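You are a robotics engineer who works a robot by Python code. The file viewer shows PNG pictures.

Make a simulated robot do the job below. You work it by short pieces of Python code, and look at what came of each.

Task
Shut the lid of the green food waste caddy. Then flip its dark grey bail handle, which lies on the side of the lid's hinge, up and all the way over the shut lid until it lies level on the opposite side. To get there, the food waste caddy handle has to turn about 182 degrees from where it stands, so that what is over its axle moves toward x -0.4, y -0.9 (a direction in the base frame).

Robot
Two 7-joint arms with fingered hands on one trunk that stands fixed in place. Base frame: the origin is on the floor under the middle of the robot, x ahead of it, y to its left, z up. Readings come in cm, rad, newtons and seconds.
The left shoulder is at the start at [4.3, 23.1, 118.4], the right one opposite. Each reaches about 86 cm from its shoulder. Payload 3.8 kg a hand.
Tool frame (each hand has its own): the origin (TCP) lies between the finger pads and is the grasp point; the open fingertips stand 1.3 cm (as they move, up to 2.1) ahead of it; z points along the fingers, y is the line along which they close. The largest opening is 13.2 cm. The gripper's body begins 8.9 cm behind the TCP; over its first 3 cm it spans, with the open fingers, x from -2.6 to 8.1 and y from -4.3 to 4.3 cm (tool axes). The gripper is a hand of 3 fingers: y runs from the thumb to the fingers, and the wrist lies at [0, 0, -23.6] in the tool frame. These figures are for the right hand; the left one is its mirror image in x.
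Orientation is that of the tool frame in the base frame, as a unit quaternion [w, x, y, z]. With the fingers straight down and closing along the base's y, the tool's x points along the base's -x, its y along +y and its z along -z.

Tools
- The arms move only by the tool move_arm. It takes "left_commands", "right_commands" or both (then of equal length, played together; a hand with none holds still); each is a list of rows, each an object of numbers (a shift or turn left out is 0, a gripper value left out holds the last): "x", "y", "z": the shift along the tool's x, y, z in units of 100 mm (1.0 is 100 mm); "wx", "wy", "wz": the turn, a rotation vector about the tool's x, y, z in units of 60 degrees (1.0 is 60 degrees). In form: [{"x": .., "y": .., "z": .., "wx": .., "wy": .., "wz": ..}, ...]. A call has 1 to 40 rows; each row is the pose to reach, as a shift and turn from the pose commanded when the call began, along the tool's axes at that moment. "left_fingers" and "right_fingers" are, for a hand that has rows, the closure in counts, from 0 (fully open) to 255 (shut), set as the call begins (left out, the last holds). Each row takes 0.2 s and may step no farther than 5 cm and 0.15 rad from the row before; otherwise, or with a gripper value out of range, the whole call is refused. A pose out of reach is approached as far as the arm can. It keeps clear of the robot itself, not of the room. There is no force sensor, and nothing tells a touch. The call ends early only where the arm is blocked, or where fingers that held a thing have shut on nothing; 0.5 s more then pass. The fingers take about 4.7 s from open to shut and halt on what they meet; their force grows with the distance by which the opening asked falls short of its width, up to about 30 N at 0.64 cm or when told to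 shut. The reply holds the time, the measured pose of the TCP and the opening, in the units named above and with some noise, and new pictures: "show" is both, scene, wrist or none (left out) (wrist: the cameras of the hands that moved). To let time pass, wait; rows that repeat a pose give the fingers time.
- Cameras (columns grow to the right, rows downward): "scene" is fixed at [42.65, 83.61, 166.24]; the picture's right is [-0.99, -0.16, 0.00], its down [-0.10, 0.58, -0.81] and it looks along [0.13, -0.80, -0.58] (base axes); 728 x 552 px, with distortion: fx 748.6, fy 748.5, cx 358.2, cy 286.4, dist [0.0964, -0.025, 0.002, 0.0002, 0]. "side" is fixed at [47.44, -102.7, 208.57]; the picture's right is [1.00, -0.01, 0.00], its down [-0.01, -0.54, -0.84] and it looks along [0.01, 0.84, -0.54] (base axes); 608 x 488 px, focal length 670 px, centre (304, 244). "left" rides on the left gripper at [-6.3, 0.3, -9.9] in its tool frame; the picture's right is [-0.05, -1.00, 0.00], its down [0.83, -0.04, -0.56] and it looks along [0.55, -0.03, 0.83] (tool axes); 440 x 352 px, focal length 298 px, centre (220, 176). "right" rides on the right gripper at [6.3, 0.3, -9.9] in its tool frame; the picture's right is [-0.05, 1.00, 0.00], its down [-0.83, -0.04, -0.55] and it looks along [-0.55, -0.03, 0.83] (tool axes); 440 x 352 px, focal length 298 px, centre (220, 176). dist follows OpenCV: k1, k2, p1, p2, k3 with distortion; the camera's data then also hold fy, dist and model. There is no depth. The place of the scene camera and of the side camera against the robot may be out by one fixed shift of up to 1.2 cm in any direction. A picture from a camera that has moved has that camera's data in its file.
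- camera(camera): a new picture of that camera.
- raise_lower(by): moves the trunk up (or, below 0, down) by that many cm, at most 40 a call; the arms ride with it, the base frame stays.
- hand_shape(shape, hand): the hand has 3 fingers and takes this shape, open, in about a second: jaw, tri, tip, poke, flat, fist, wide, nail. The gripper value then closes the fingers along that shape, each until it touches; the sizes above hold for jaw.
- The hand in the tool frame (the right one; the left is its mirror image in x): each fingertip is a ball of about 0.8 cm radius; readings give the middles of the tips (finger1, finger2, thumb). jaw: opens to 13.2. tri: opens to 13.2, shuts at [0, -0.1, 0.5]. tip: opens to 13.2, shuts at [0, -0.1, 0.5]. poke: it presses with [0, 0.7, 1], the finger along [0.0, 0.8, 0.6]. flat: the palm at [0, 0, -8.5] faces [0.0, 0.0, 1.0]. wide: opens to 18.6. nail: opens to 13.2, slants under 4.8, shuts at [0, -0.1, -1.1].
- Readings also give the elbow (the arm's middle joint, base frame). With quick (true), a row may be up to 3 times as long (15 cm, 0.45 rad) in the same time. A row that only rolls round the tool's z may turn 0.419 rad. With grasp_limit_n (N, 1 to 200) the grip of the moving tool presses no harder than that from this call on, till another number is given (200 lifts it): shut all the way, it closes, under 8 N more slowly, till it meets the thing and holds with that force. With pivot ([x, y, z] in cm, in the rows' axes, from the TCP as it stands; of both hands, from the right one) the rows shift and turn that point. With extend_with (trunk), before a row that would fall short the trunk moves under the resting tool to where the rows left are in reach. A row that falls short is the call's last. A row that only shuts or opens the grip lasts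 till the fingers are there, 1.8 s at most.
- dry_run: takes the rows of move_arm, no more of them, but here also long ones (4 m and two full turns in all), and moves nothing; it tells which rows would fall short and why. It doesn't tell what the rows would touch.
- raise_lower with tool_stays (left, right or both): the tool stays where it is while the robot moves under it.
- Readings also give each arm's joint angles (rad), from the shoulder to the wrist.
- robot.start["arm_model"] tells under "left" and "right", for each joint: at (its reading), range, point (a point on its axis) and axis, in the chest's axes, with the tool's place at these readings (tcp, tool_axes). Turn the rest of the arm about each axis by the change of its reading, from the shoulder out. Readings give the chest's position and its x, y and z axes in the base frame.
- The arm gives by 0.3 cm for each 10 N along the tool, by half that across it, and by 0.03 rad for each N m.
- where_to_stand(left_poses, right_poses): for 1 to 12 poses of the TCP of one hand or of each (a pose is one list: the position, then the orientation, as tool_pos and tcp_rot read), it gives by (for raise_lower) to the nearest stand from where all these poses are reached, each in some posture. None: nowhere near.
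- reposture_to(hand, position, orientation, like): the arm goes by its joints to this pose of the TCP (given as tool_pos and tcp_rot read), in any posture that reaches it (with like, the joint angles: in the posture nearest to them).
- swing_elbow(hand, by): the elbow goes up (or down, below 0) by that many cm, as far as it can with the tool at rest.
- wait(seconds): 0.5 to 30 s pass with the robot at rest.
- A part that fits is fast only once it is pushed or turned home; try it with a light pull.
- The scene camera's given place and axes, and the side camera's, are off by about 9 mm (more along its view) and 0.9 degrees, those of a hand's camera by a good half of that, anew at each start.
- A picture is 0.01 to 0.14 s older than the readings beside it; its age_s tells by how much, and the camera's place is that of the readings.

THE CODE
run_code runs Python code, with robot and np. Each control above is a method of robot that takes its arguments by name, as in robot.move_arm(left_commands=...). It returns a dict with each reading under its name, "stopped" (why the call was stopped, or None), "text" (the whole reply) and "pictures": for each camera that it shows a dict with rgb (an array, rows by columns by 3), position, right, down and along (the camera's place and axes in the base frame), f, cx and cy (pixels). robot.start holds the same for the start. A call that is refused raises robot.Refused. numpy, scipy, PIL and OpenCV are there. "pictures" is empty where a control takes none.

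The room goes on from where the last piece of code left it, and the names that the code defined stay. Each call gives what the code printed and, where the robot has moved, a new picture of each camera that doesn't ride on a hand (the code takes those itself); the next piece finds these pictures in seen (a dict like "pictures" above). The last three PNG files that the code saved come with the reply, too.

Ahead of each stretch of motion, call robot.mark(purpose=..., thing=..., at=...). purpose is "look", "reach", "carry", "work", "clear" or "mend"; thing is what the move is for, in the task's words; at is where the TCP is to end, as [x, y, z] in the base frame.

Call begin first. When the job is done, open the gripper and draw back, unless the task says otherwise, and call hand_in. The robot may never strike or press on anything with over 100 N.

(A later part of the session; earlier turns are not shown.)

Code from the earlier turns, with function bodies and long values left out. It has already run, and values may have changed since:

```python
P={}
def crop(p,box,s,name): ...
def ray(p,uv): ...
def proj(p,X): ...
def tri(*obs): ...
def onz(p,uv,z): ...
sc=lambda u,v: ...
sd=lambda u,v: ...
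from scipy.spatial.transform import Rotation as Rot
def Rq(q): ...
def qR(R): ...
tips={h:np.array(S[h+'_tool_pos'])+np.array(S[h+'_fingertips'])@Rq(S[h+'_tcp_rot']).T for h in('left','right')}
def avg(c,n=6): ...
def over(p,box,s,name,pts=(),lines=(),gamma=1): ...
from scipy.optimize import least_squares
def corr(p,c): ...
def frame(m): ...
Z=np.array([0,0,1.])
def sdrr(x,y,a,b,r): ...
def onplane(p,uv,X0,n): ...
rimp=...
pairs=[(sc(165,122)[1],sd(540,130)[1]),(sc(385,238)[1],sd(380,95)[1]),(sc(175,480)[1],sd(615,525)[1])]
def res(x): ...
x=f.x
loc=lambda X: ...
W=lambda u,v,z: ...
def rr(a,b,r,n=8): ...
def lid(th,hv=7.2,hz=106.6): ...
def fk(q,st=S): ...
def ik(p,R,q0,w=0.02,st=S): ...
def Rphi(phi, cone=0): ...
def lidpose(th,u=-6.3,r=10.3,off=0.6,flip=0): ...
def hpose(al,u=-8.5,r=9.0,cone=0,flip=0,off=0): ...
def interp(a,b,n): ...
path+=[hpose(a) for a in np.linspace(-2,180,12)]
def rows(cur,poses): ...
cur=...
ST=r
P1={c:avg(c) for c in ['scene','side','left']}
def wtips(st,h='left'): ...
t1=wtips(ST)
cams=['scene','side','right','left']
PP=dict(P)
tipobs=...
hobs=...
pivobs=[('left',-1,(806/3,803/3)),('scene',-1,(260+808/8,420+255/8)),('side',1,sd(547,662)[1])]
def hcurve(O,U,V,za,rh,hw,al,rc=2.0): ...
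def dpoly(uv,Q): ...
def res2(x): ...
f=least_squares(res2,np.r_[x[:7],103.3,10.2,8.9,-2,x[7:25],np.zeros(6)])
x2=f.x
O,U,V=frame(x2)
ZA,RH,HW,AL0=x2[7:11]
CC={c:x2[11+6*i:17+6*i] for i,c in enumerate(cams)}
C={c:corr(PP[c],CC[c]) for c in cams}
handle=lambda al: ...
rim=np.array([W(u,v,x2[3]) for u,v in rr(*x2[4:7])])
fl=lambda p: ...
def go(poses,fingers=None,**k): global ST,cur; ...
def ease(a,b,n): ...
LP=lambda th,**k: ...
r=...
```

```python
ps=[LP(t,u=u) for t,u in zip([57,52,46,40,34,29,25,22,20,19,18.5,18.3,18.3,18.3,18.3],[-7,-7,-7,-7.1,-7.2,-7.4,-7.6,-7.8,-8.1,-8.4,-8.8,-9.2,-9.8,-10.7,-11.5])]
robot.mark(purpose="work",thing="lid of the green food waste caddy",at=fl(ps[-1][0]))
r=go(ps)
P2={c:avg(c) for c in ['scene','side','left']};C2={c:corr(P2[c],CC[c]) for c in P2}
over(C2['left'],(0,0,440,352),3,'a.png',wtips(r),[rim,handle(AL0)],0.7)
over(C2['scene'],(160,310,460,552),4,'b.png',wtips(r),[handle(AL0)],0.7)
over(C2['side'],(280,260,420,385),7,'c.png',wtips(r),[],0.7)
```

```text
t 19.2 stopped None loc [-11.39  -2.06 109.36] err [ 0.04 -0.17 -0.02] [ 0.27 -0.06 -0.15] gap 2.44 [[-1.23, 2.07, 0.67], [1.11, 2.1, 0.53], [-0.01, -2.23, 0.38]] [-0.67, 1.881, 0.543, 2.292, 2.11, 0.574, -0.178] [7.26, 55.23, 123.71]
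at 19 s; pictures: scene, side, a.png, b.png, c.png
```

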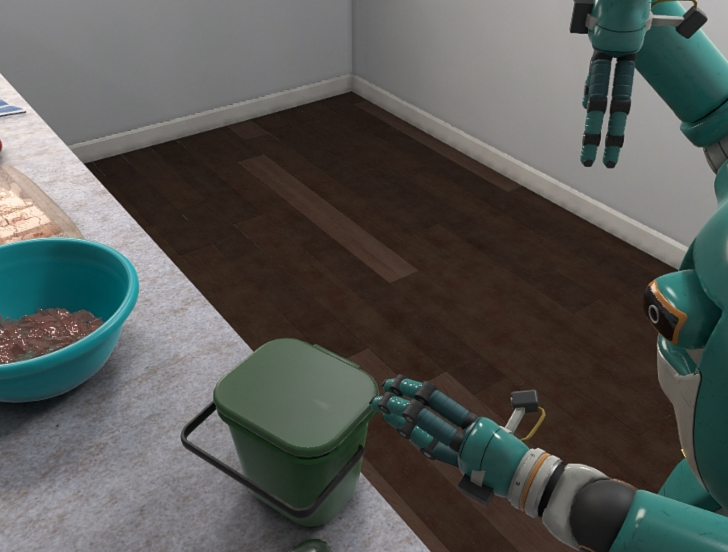

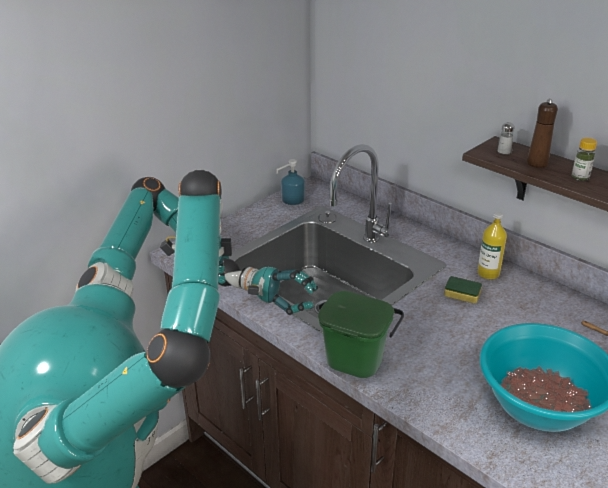

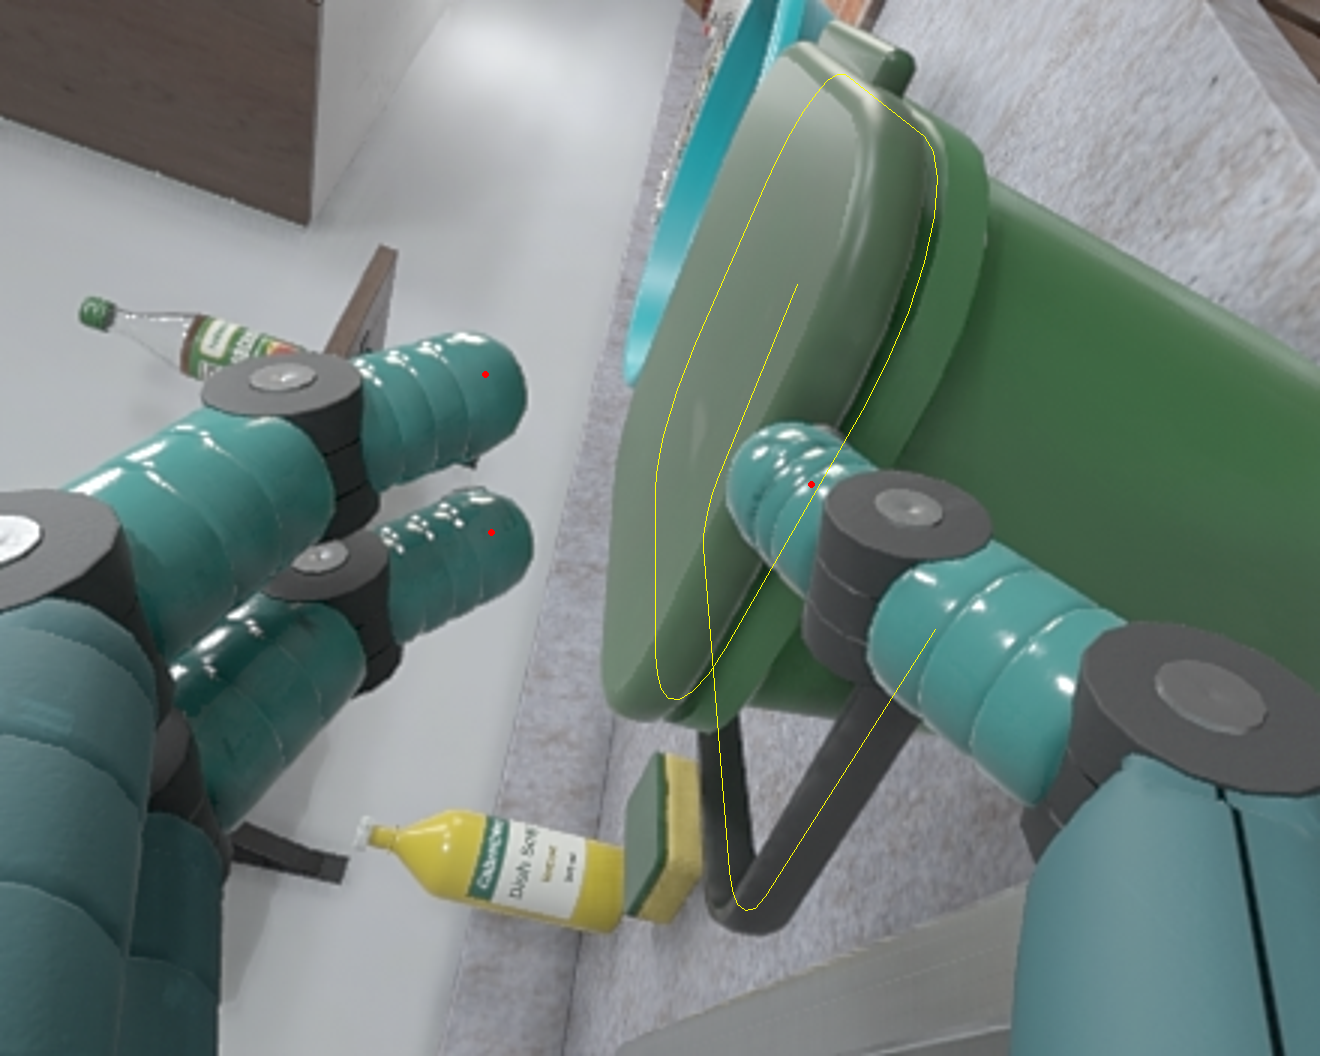

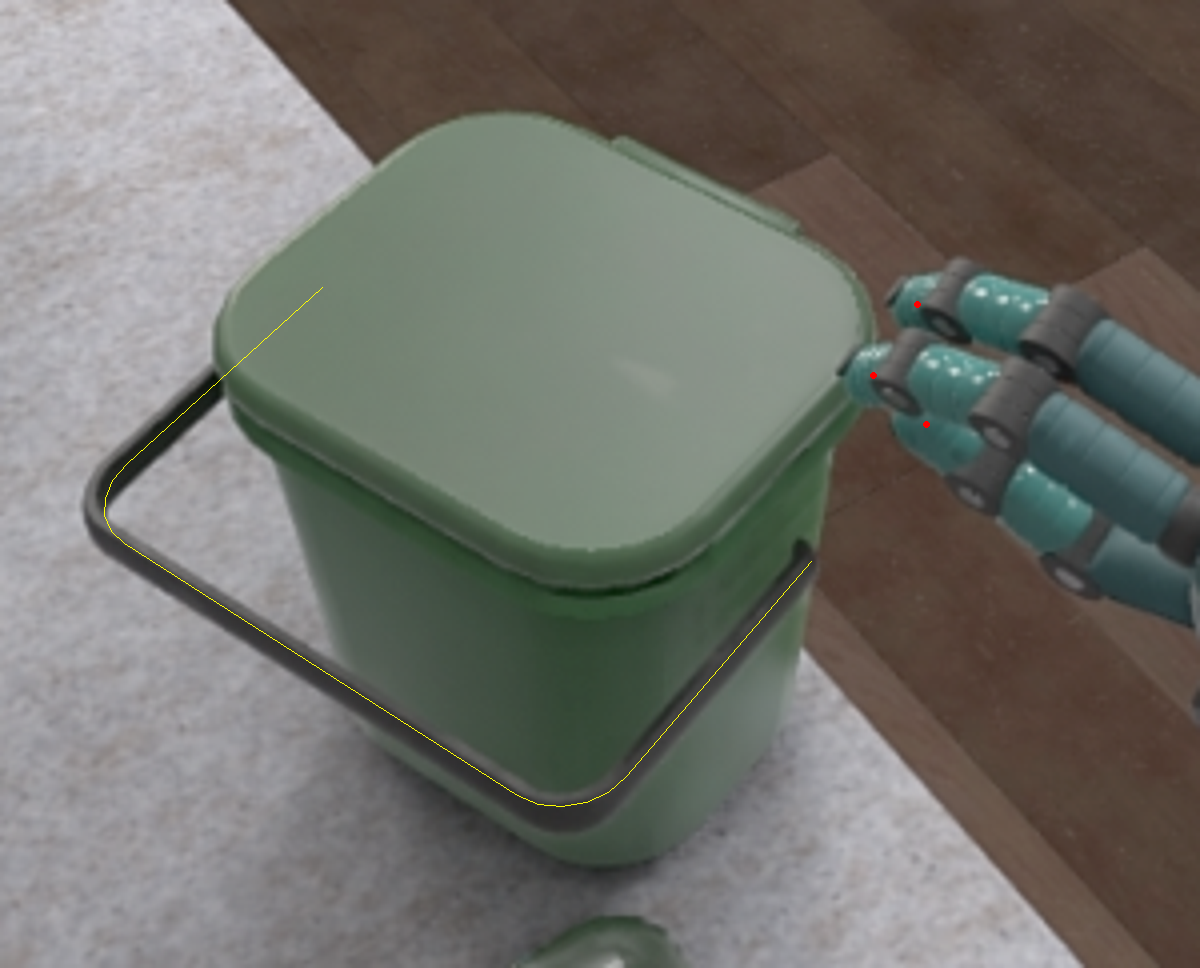

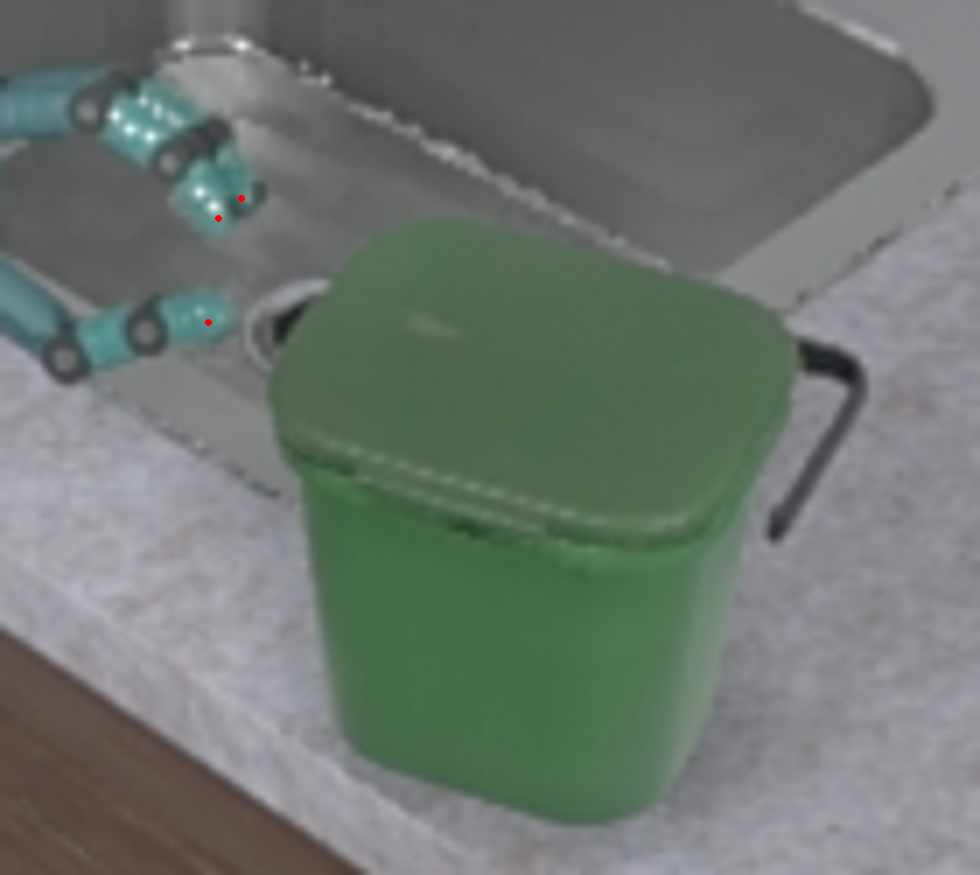

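```python
lines=[np.array([W(u,v,z) for u,v in rr(8.15,6.95,4.1)]) for z in (104.6,)]
over(C2['left'],(190,0,350,260),5,'a.png',[],[],0.55)
for n,pts in [('lid bottom',[(858,385),(845,410),(762,560),(742,595)]),('rim bottom',[(930,400),(895,460),(800,615),(785,640)])]:
    print(n,[loc(onplane(C2['left'],np.array(uv)/3,W(-8.1,0,0),U)) for uv in pts])
X,e=tri((C2['scene'],(160+797/4,310+225/4)),(C2['left'],(900/3,55/3)));print('tab',loc(X),e)
HP=lambda al,**k:hpose(al,**{'u':-8.9,'r':9.1,**k})
def toHandle(n=14):
    l0=loc(cur[0]);l1=loc(HP(-3,u=-12)[0]);out=[]
    for s in ease(0,1,n):
        l=l0+(l1-l0)*s;l[0]-=1.2*np.sin(np.pi*s)
        out.append((W(*l),Rphi(71.7+(-93-71.7)*s)))
    return out
pp=toHandle()+[HP(a) for a in np.linspace(-3,183,22)]+[HP(183,u=-13)]
print(robot.dry_run(left_commands=rows(cur,pp))['text'])
```

```text
lid bottom [array([ -8.1 ,  -3.29, 106.19]), array([ -8.1 ,  -2.82, 106.17]), array([ -8.1 ,   0.41, 106.15]), array([ -8.1 ,   1.27, 106.15])]
rim bottom [array([ -8.1 ,  -3.48, 104.98]), array([ -8.1 ,  -2.3 , 104.94]), array([ -8.1 ,   1.31, 104.93]), array([ -8.1 ,   1.98, 104.92])]
tab [ -3.19  -7.61 106.64] [0.01, 0.01]
every row is in reach
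left fingertips at the last pose, as now bent (base frame): [[44.9, 21.5, 104.6], [45.8, 23.7, 104.8], [45.3, 22.9, 100.4]]
at 19 s; pictures: scene, side, a.png
```

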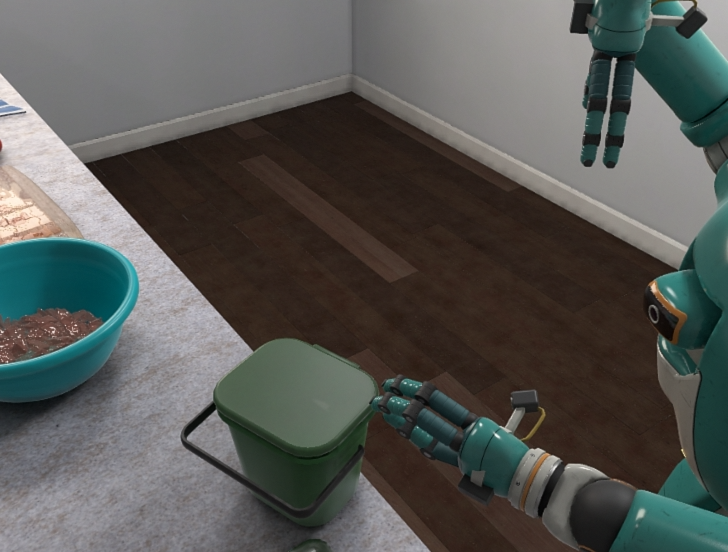

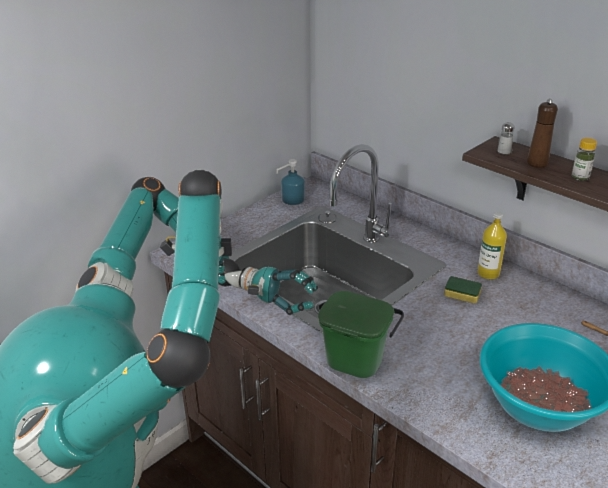

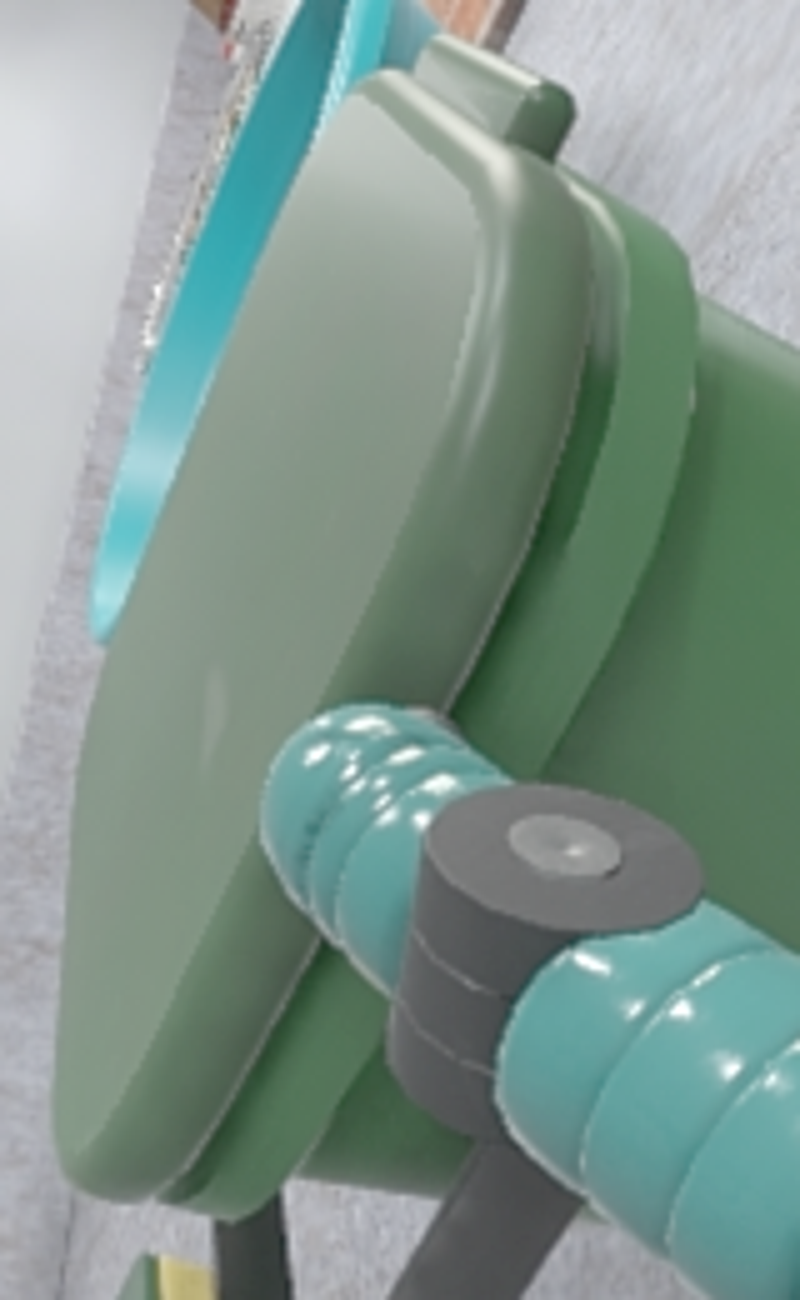

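```python
robot.mark(purpose="reach",thing="food waste caddy handle",at=fl(HP(-3)[0]))
r=go(toHandle(25),fingers=222)
P3={c:avg(c) for c in ['scene','side','left']};C3={c:corr(P3[c],CC[c]) for c in P3}
over(C3['left'],(0,0,440,352),3,'a.png',wtips(r),[rim,handle(AL0)],0.7)
over(C3['scene'],(160,310,460,552),4,'b.png',wtips(r),[handle(AL0)],0.7)
```

```text
t 25.2 stopped None loc [-11.9    8.99 102.64] err [ 0.04 -0.13  0.04] [0.16 0.1  0.04] gap 1.67 [[-1.25, 1.58, 0.44], [1.14, 1.59, 0.5], [-0.04, -1.7, 0.43]] [0.031, 1.161, 0.178, 1.911, 2.473, -0.216, 1.894] [3.26, 53.8, 101.99]
at 25 s; pictures: scene, side, a.png, b.png
```

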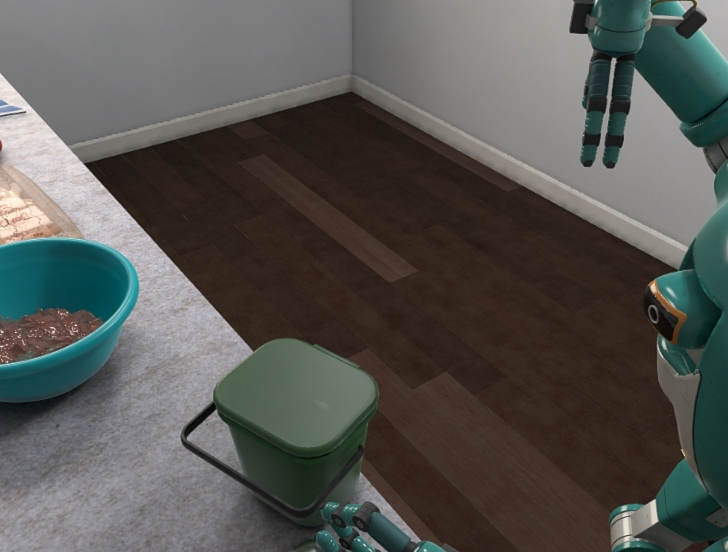

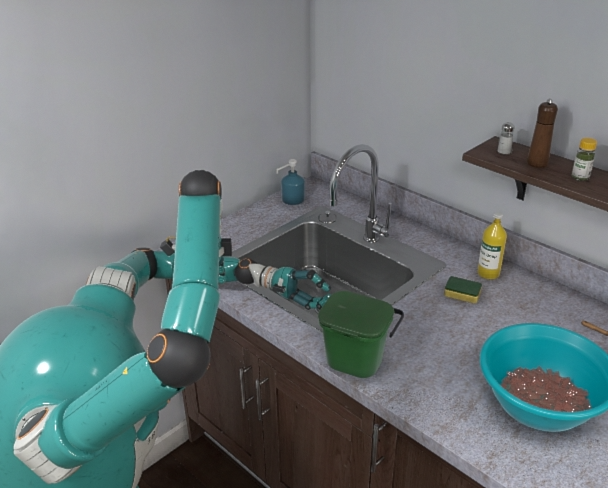

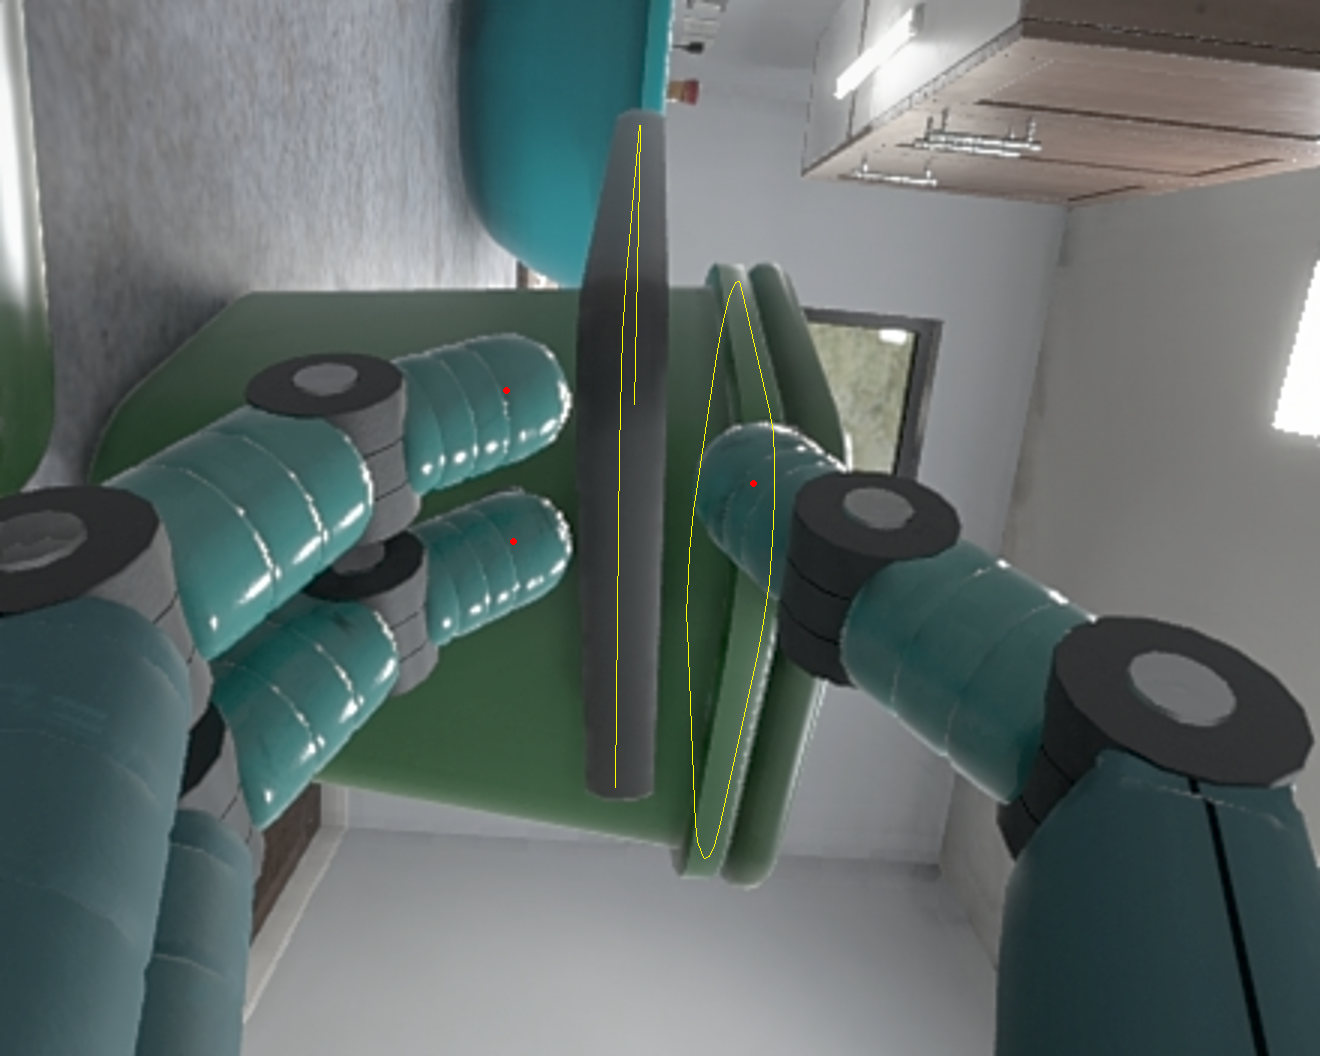

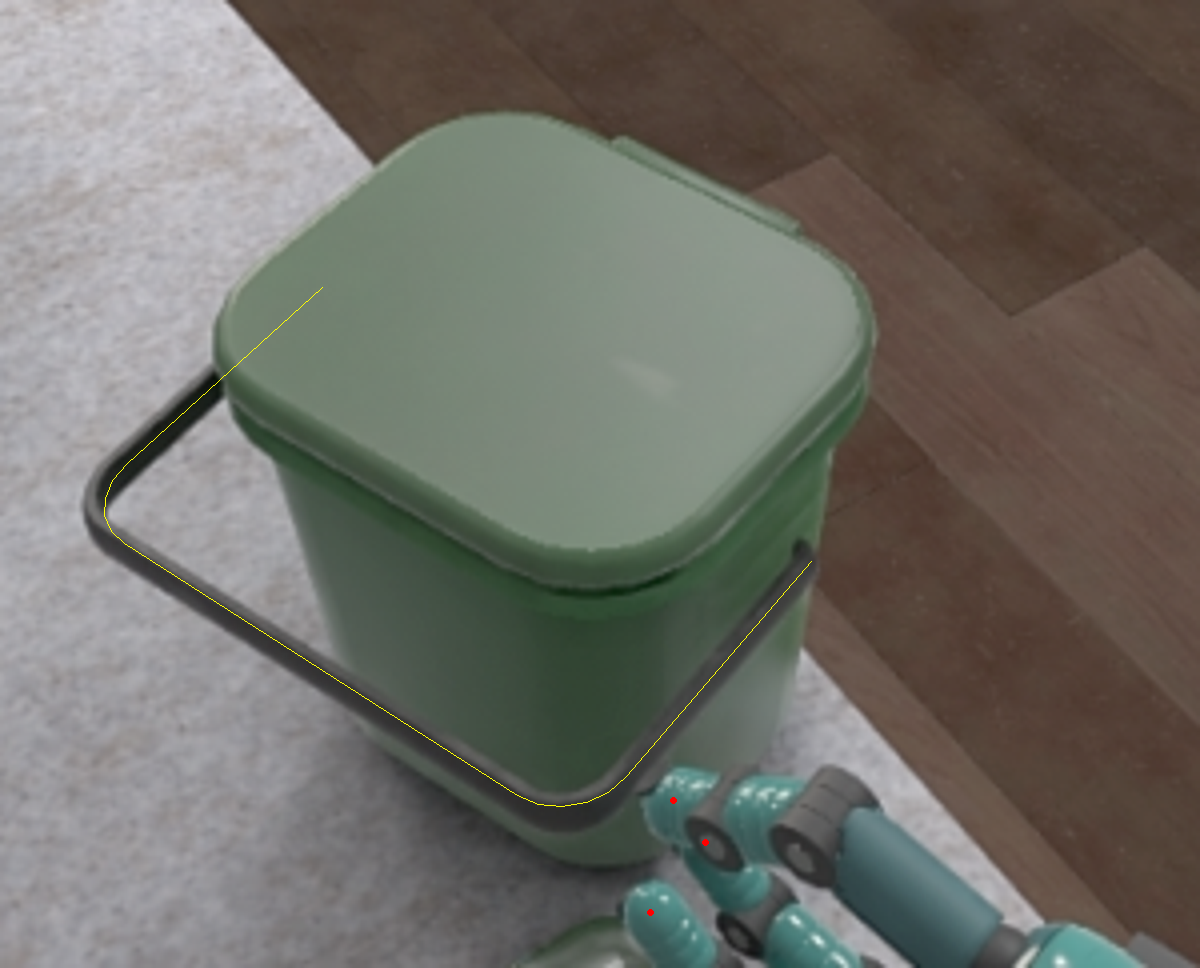

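```python
HP=lambda al,**k:hpose(al,**{'u':-9.0,'r':9.15,**k})
robot.mark(purpose="reach",thing="food waste caddy handle",at=fl(HP(-3.7)[0]))
r=go([HP(-3.7,u=u) for u in (-11.2,-10.3,-9.5,-9.0)],show='wrist')
over(corr(r['pictures']['left'],CC['left']),(0,0,440,352),2,'a.png',wtips(r),[rim,handle(AL0)],0.7)
if not r['stopped']:
    robot.mark(purpose="work",thing="food waste caddy handle",at=fl(HP(60)[0]))
    r=go([HP(a) for a in ease(-3.7,60,13)],show='wrist')
    over(corr(r['pictures']['left'],CC['left']),(0,0,440,352),2,'b.png',wtips(r),[rim,handle(60)],0.7)
    over(corr(avg('scene'),CC['scene']),(160,310,460,552),4,'c.png',wtips(r),[rim,handle(60)],0.7)
```

```text
t 26.4 stopped None loc [ -8.94   9.14 102.5 ] err [ 0.05 -0.02  0.01] [ 0.16 -0.08 -0.03] gap 1.67 [[-1.25, 1.58, 0.44], [1.14, 1.59, 0.5], [-0.04, -1.7, 0.43]] [0.159, 1.182, 0.058, 1.861, 2.466, -0.173, 1.918] [5.95, 54.03, 102.25]
t 29.4 stopped None loc [ -9.01   4.49 111.06] err [-0.04 -0.07  0.06] [-0.09 -0.17 -0.27] gap 1.6 [[-1.2, 1.71, 0.56], [1.14, 1.59, 0.5], [-0.04, -1.7, 0.43]] [0.047, 1.602, 0.079, 2.093, 2.087, 0.168, 1.541] [6.5, 56.51, 115.02]
at 29 s; pictures: scene, side, a.png, b.png, c.png
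```

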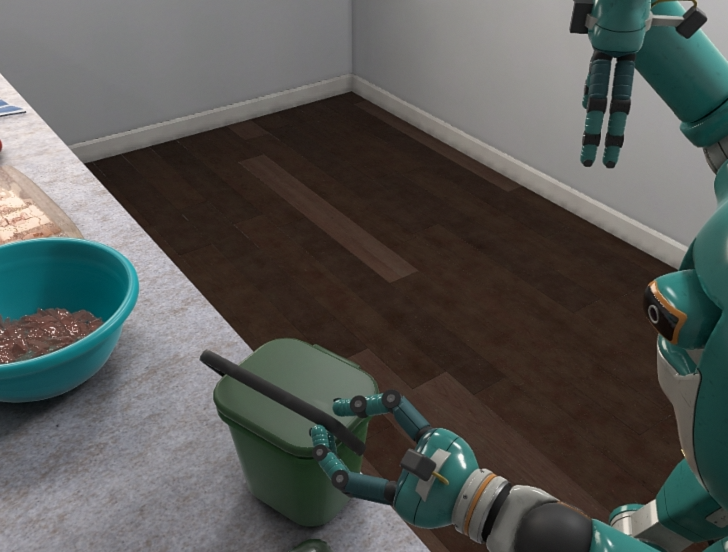

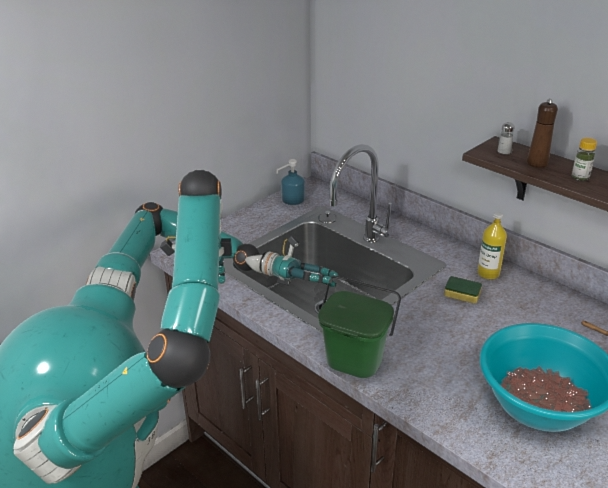

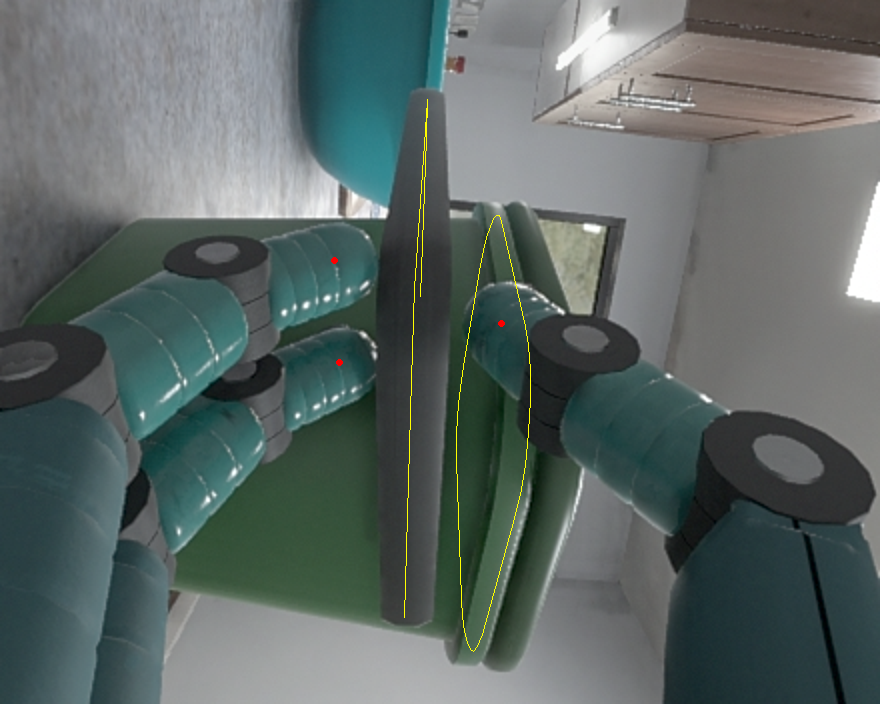

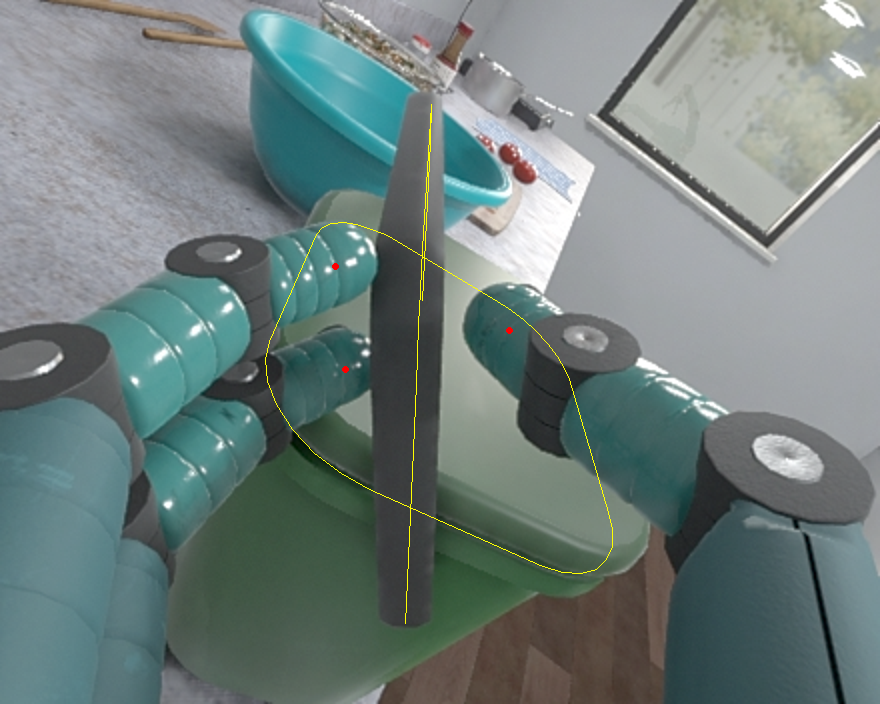

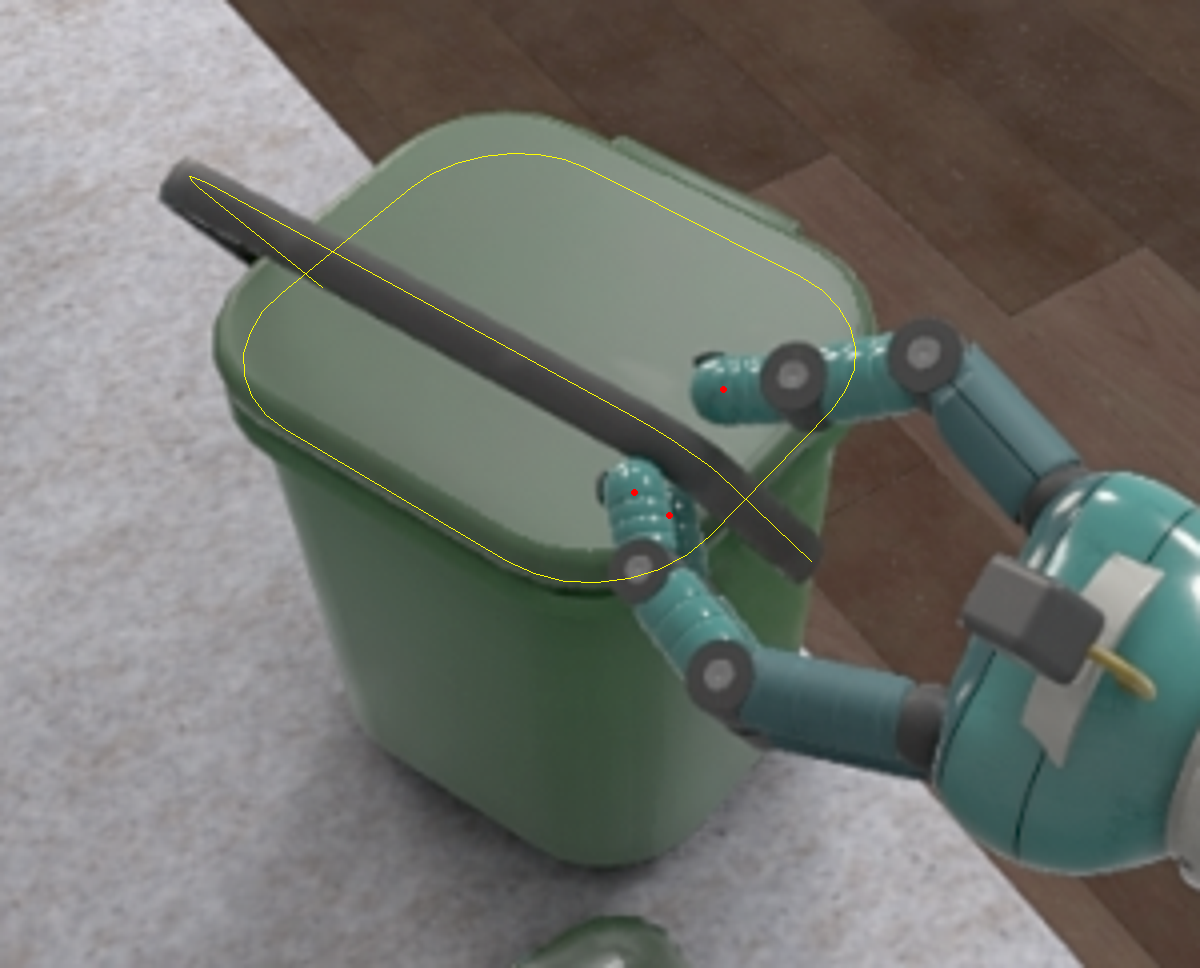

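```python
ps=[HP(a) for a in ease(60,180,24)]
d=robot.dry_run(left_commands=rows(cur,ps))['text'];print(d)
if d.startswith('every'):
    robot.mark(purpose="work",thing="food waste caddy handle",at=fl(HP(180)[0]))
    r=go(ps)
    P4={c:avg(c) for c in ['scene','side','left']};C4={c:corr(P4[c],CC[c]) for c in P4}
    over(C4['left'],(0,0,440,352),3,'a.png',wtips(r),[rim,handle(180)],0.7)
    over(C4['scene'],(160,310,460,552),4,'b.png',wtips(r),[rim,handle(180)],0.7)
    over(C4['side'],(280,260,420,385),7,'c.png',wtips(r),[handle(180)],0.7)
```

```text
every row is in reach
left fingertips at the last pose, as now bent (base frame): [[48.5, 19.8, 104.8], [49.5, 22.0, 104.7], [48.8, 20.9, 101.4]]
t 34.7 stopped None loc [ -9.06  -9.05 103.22] err [-0.01  0.11  0.14] [-0.17  0.08  0.28] gap 1.73 [[-1.07, 1.62, 0.51], [1.14, 1.59, 0.5], [0.05, -1.82, 0.44]] [-0.894, 2.416, 0.468, 2.34, 2.243, 1.206, -0.51] [20.88, 47.07, 127.78]
at 35 s; pictures: scene, side, a.png, b.png, c.png
```

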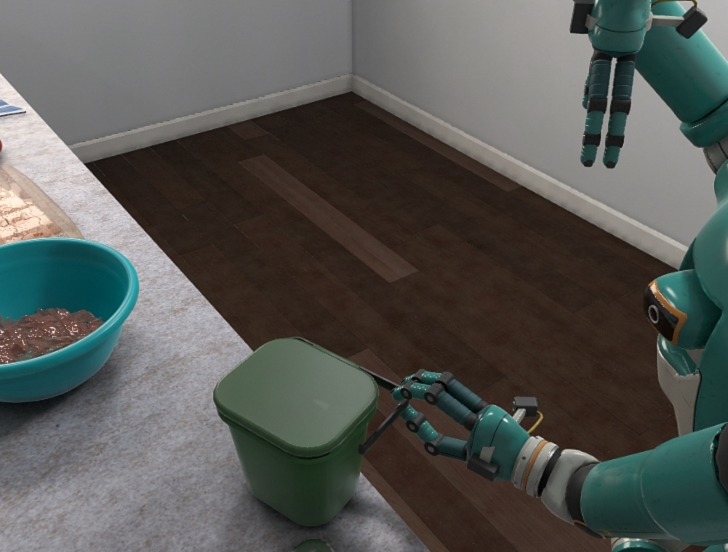

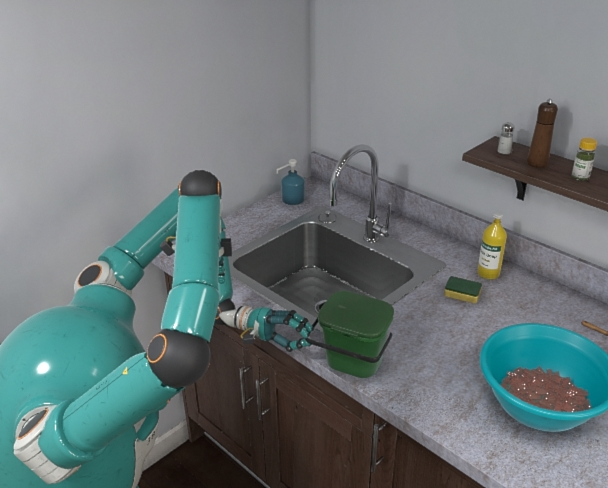

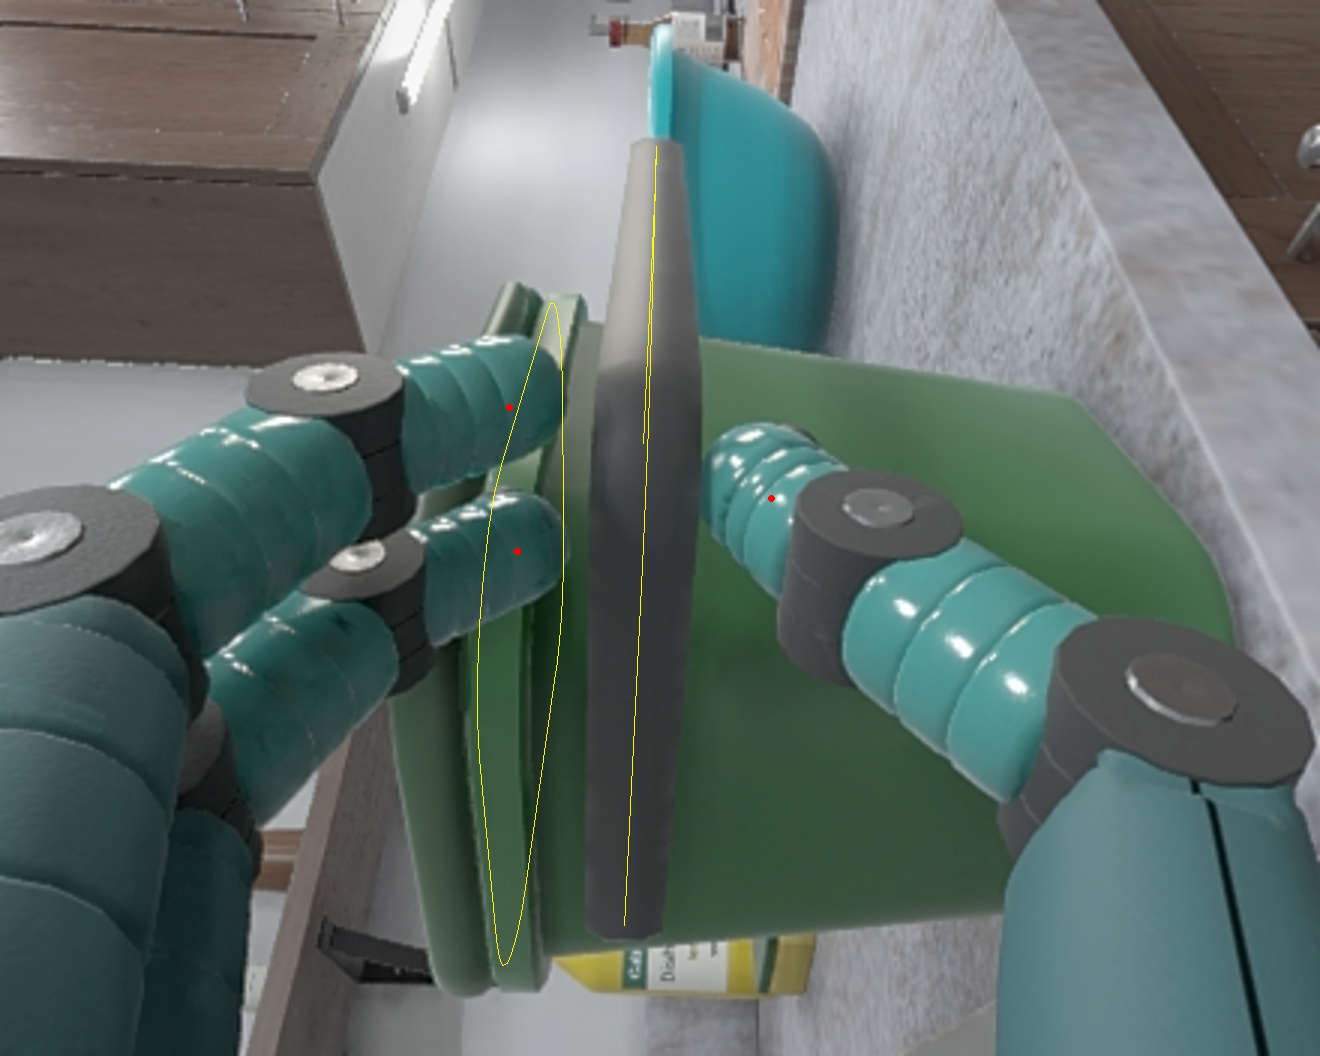

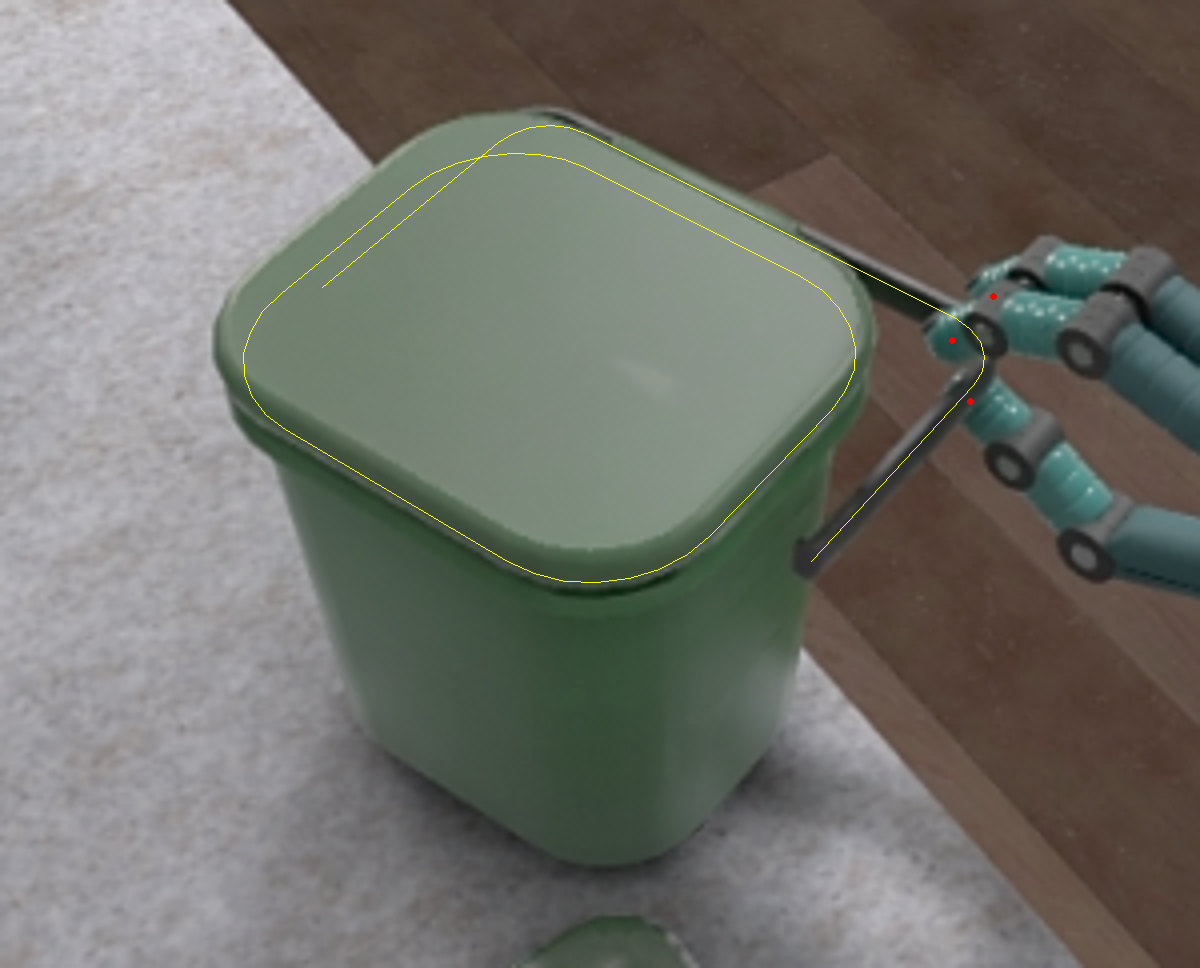

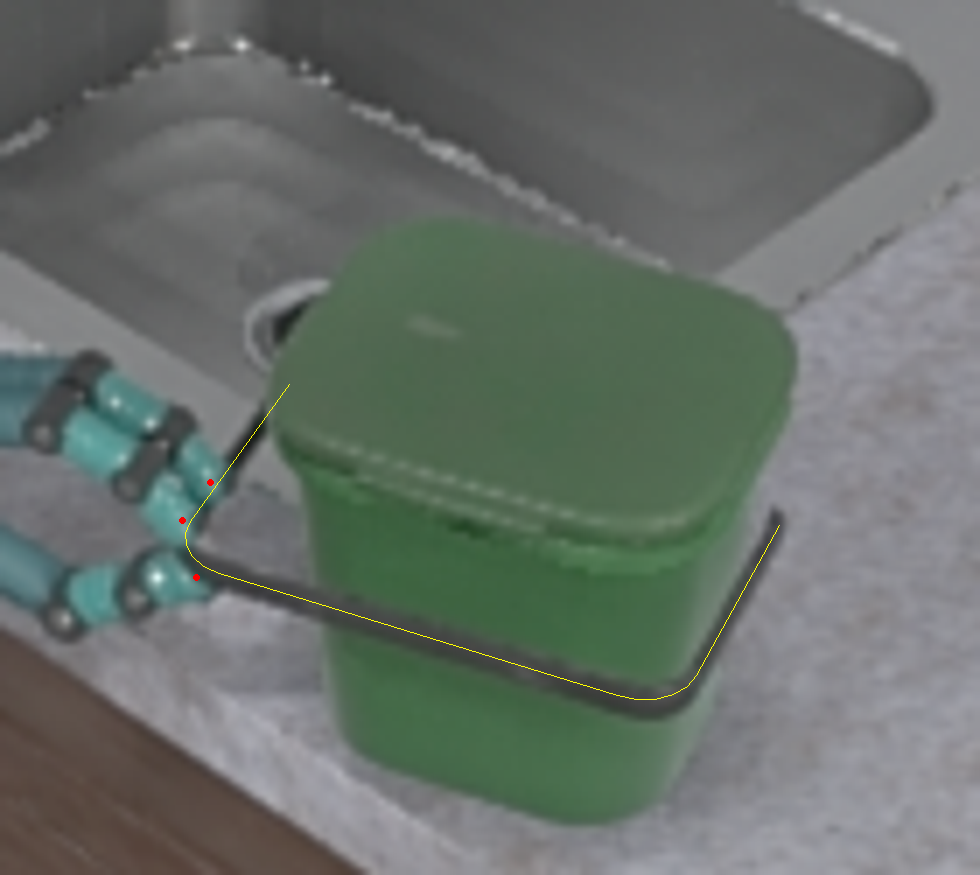

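```python
B=np.array([[-9,-9.15,ZA],[-14.5,-9.15,ZA-0.3],[-17,-7,ZA+2],[-18,0,114]])
ps=[]
for s in np.linspace(0,1,19)[1:]:
    s=3*s*s-2*s**3
    l=(1-s)**3*B[0]+3*s*(1-s)**2*B[1]+3*s*s*(1-s)*B[2]+s**3*B[3]
    ps.append((W(*l),cur[1]))
d=robot.dry_run(left_commands=rows(cur,ps))['text'];print(d)
if d.startswith('every'):
    robot.mark(purpose="clear",thing="food waste caddy handle",at=fl(ps[-1][0]))
    r=go(ps,fingers=0)
    P5={c:avg(c) for c in ['scene','side','left']};C5={c:corr(P5[c],CC[c]) for c in P5}
    over(C5['left'],(0,0,440,352),3,'a.png',[],[rim,handle(180)],0.7)
    over(C5['scene'],(160,310,460,552),4,'b.png',[],[rim,handle(180)],0.7)
    over(C5['side'],(280,260,420,385),7,'c.png',[],[handle(180)],0.7)
```

```text
every row is in reach
left fingertips at the last pose, as now bent (base frame): [[44.4, 32.0, 115.6], [45.4, 34.2, 115.6], [44.8, 33.1, 112.2]]
t 38.6 stopped None loc [-17.92   0.03 113.97] err [ 0.08 -0.01 -0.03] [-0.18  0.02 -0.02] gap 13.15 [[-1.25, 7.42, 0.48], [1.22, 7.4, 0.47], [0.07, -7.58, 0.4]] [-0.703, 1.449, 0.843, 2.363, 2.194, 0.113, -0.649] [-4.0, 56.3, 116.81]
at 39 s; pictures: scene, side, a.png, b.png, c.png
```

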